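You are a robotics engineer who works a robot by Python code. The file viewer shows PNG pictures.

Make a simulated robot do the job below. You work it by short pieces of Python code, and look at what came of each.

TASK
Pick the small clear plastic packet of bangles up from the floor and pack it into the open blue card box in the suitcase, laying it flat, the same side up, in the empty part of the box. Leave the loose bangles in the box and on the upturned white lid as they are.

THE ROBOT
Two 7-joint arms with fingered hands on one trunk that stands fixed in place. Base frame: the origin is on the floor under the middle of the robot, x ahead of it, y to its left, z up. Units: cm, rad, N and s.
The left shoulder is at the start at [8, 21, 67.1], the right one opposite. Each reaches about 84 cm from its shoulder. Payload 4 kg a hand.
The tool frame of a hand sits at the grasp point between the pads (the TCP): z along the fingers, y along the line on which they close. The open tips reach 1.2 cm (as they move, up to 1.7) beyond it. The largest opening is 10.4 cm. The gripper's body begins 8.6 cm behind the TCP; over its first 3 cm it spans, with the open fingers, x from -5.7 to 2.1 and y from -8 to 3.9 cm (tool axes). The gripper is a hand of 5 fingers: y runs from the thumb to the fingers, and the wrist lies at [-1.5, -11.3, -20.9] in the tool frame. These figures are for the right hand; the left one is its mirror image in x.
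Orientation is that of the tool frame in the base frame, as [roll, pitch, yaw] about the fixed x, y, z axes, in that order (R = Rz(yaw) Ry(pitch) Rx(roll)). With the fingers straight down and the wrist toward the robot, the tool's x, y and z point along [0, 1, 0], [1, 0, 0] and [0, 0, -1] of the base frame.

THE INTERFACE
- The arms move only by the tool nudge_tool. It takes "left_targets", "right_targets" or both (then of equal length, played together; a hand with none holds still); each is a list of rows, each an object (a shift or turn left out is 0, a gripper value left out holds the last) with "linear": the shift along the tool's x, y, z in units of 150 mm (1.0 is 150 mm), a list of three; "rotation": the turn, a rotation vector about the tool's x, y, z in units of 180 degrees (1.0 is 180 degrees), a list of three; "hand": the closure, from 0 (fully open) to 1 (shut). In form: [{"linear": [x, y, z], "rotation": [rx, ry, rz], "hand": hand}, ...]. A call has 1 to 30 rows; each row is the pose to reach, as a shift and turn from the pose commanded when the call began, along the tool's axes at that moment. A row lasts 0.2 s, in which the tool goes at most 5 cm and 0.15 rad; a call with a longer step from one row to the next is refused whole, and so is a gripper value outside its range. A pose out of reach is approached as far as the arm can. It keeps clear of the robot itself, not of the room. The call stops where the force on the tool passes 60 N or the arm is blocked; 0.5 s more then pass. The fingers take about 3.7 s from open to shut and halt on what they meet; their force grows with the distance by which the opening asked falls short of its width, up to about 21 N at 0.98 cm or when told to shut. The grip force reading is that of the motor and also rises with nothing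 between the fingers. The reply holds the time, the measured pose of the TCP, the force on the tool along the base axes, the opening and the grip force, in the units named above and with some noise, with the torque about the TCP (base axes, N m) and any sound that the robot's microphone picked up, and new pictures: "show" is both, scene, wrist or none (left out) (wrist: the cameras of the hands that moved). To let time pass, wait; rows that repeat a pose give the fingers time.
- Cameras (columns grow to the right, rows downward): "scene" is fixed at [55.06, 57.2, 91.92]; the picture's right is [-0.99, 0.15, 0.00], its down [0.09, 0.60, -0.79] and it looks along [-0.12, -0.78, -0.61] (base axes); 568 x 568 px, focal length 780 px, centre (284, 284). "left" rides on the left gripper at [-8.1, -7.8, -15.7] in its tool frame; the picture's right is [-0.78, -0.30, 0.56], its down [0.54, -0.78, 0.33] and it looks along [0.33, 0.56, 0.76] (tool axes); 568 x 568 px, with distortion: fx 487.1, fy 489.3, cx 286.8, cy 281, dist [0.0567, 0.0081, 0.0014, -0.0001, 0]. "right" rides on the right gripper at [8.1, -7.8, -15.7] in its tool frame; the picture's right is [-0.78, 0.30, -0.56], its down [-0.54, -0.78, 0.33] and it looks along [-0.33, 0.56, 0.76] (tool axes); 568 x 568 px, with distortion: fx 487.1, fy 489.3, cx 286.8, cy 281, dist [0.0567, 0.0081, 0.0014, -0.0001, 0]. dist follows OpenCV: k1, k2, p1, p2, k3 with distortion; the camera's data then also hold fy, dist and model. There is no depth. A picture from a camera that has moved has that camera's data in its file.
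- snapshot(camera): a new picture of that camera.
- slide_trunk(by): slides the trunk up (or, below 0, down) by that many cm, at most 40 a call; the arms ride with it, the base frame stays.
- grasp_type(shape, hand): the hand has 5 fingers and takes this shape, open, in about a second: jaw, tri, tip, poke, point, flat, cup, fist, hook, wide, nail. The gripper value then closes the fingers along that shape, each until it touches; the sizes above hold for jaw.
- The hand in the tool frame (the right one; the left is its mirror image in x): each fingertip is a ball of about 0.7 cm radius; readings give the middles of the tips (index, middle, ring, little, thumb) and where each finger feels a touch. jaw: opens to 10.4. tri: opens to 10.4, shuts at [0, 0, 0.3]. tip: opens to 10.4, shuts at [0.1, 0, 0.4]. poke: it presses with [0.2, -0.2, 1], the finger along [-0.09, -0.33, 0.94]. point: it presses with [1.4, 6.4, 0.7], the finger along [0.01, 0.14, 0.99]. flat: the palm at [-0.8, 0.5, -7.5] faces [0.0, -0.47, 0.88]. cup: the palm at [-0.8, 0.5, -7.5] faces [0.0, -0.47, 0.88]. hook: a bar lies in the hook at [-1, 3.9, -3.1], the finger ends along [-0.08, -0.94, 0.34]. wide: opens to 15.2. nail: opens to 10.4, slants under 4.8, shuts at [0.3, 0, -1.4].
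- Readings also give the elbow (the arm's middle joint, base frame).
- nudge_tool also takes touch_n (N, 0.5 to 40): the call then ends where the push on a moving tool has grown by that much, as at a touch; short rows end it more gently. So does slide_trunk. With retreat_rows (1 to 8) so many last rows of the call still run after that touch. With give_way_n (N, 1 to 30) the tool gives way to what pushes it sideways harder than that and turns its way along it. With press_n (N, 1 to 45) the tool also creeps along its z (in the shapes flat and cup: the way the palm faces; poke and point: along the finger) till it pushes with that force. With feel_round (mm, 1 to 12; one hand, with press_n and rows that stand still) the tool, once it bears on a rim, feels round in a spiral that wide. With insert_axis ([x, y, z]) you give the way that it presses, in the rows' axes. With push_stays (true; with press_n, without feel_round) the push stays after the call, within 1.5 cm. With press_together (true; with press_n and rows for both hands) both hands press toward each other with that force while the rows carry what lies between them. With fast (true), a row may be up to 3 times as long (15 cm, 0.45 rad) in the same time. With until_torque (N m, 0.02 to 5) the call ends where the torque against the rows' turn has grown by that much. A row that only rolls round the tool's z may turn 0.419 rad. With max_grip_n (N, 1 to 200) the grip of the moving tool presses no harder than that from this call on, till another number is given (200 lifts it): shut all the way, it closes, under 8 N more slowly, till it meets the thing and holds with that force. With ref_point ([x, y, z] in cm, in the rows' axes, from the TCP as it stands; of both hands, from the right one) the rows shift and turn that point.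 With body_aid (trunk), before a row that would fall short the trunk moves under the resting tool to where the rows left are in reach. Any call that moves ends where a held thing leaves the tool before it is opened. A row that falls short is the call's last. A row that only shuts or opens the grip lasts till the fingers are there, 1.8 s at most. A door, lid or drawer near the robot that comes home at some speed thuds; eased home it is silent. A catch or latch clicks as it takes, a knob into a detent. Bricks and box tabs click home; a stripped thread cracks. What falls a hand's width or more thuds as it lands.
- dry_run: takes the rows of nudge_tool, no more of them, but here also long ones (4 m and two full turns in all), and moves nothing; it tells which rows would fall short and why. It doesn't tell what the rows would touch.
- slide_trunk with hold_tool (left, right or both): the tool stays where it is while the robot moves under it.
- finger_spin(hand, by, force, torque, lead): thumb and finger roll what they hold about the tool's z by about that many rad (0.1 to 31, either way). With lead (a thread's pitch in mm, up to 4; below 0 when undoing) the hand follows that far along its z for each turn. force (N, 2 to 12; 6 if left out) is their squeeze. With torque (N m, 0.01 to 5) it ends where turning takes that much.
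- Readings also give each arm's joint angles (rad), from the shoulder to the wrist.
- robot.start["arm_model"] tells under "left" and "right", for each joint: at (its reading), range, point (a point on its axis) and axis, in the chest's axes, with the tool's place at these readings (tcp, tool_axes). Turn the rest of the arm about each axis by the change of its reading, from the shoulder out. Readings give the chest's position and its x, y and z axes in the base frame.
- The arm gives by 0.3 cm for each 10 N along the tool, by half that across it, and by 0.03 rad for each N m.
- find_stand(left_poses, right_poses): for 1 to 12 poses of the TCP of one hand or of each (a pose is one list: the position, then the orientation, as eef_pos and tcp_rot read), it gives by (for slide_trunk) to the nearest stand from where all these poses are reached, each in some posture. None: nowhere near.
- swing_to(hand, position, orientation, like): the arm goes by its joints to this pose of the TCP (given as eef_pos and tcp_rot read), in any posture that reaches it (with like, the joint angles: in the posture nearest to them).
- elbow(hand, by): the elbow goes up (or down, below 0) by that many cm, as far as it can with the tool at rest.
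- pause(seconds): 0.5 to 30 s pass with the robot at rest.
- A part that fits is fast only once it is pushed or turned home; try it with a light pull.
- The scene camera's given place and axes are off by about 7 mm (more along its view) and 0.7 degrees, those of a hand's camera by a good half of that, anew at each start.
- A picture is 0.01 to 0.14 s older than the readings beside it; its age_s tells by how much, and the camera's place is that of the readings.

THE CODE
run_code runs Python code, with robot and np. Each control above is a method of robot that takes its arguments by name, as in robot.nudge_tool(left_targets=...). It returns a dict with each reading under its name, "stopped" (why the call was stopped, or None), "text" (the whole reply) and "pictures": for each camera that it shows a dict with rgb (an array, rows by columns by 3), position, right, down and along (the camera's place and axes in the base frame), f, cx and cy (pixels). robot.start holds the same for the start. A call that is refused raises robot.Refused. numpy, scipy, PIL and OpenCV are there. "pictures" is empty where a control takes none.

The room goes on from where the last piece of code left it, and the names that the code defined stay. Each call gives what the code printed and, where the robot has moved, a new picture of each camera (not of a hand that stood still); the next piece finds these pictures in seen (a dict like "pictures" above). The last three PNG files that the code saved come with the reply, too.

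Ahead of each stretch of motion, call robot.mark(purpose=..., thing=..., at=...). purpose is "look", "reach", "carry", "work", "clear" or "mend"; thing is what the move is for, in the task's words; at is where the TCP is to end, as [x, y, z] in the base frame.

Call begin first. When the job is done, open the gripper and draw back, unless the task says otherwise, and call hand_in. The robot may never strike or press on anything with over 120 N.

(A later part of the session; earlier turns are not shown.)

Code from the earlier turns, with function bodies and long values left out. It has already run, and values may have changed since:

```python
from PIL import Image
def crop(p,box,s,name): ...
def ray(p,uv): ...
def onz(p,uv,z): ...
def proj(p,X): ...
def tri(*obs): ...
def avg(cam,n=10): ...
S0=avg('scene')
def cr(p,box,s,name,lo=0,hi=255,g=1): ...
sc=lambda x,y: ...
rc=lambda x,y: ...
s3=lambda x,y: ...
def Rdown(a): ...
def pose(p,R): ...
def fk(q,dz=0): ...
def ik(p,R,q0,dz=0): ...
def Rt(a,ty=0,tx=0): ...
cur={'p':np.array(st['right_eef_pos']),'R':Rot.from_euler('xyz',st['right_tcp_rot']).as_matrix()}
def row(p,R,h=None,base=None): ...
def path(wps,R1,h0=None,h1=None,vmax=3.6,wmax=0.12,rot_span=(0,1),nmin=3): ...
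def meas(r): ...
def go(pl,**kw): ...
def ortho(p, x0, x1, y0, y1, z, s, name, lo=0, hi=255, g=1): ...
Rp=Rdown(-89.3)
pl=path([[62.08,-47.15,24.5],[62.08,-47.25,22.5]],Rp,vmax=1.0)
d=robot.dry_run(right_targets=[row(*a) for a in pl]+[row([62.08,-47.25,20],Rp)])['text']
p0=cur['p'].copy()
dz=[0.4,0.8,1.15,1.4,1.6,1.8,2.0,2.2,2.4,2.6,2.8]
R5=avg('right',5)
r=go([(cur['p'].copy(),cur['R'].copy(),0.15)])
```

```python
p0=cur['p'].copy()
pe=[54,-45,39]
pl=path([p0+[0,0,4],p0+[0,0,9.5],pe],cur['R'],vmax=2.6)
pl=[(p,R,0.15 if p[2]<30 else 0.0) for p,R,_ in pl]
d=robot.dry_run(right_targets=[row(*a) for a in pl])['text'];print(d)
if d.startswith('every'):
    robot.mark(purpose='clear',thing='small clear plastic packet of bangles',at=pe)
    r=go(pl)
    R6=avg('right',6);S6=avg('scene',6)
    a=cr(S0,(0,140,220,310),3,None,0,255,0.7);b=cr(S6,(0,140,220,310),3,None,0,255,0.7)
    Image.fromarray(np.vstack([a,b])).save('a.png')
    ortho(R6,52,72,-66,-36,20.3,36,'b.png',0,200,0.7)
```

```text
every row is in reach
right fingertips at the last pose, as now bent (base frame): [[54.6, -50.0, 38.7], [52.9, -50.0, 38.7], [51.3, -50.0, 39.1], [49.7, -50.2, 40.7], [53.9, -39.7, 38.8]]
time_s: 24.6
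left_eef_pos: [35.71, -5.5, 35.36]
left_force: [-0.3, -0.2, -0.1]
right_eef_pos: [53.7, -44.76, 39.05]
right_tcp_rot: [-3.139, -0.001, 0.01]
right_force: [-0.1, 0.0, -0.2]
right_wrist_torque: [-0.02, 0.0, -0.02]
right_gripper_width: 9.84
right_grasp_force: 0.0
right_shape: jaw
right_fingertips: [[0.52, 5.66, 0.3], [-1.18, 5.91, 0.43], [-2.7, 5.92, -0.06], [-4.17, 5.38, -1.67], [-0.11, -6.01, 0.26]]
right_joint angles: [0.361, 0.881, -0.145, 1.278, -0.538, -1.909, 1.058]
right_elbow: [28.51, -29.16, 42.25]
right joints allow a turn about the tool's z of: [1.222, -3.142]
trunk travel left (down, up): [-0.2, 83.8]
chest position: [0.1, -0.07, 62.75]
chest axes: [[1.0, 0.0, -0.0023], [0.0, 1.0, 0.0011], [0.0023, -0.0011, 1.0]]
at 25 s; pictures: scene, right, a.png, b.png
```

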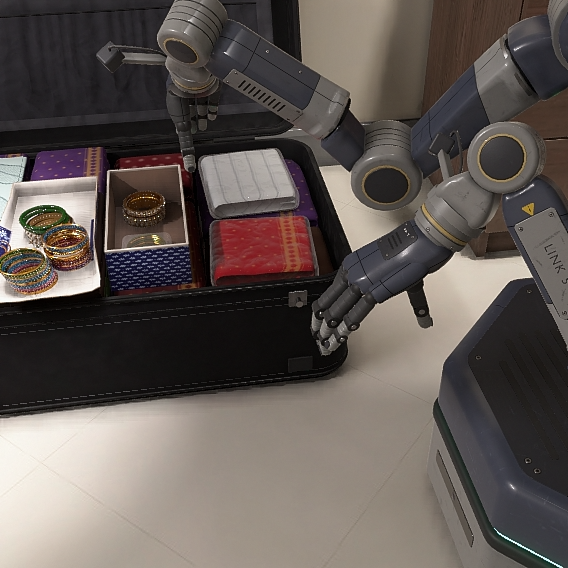

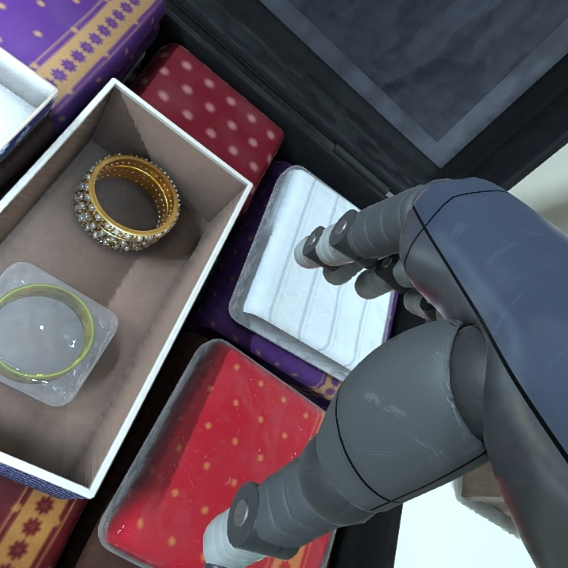

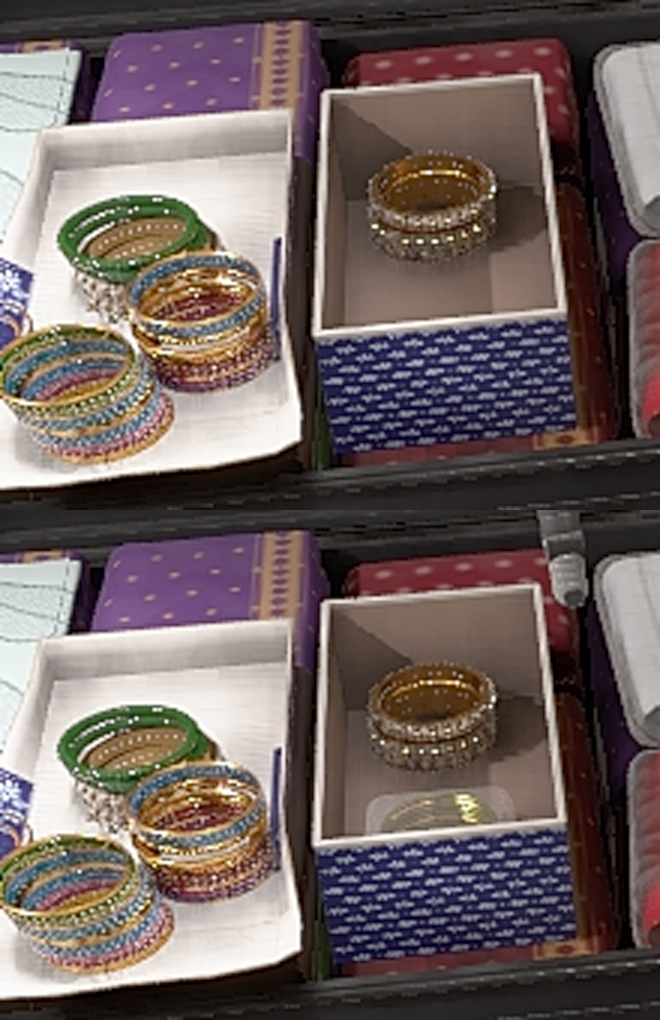

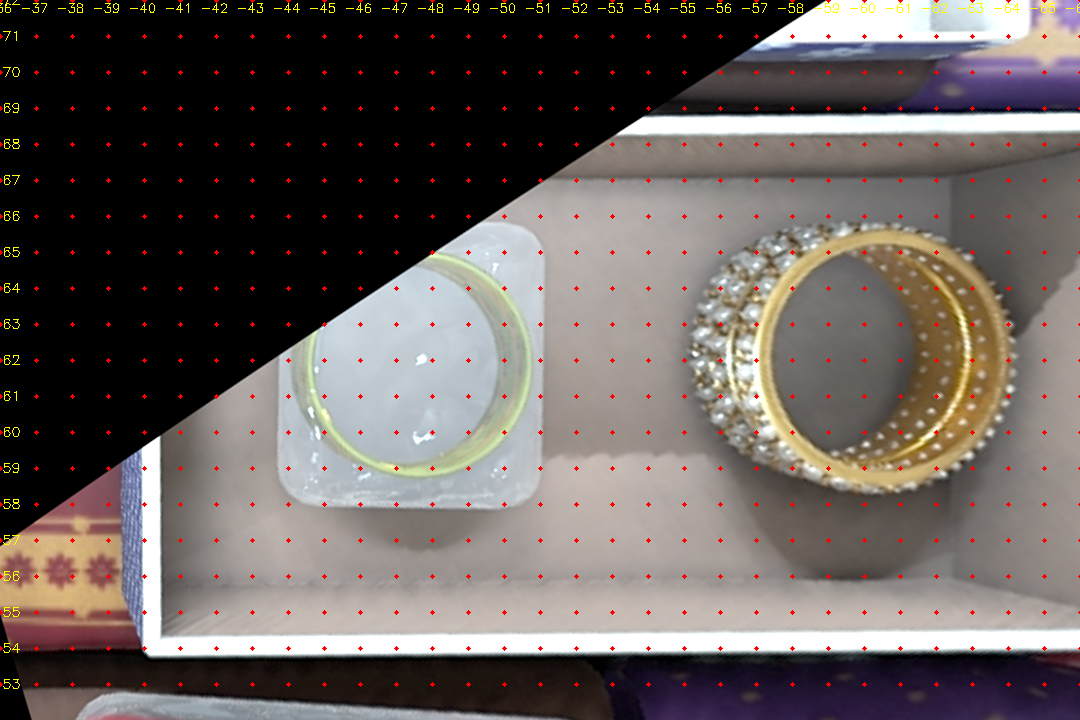

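Request:
hand_in()

```text
Handed in.
```

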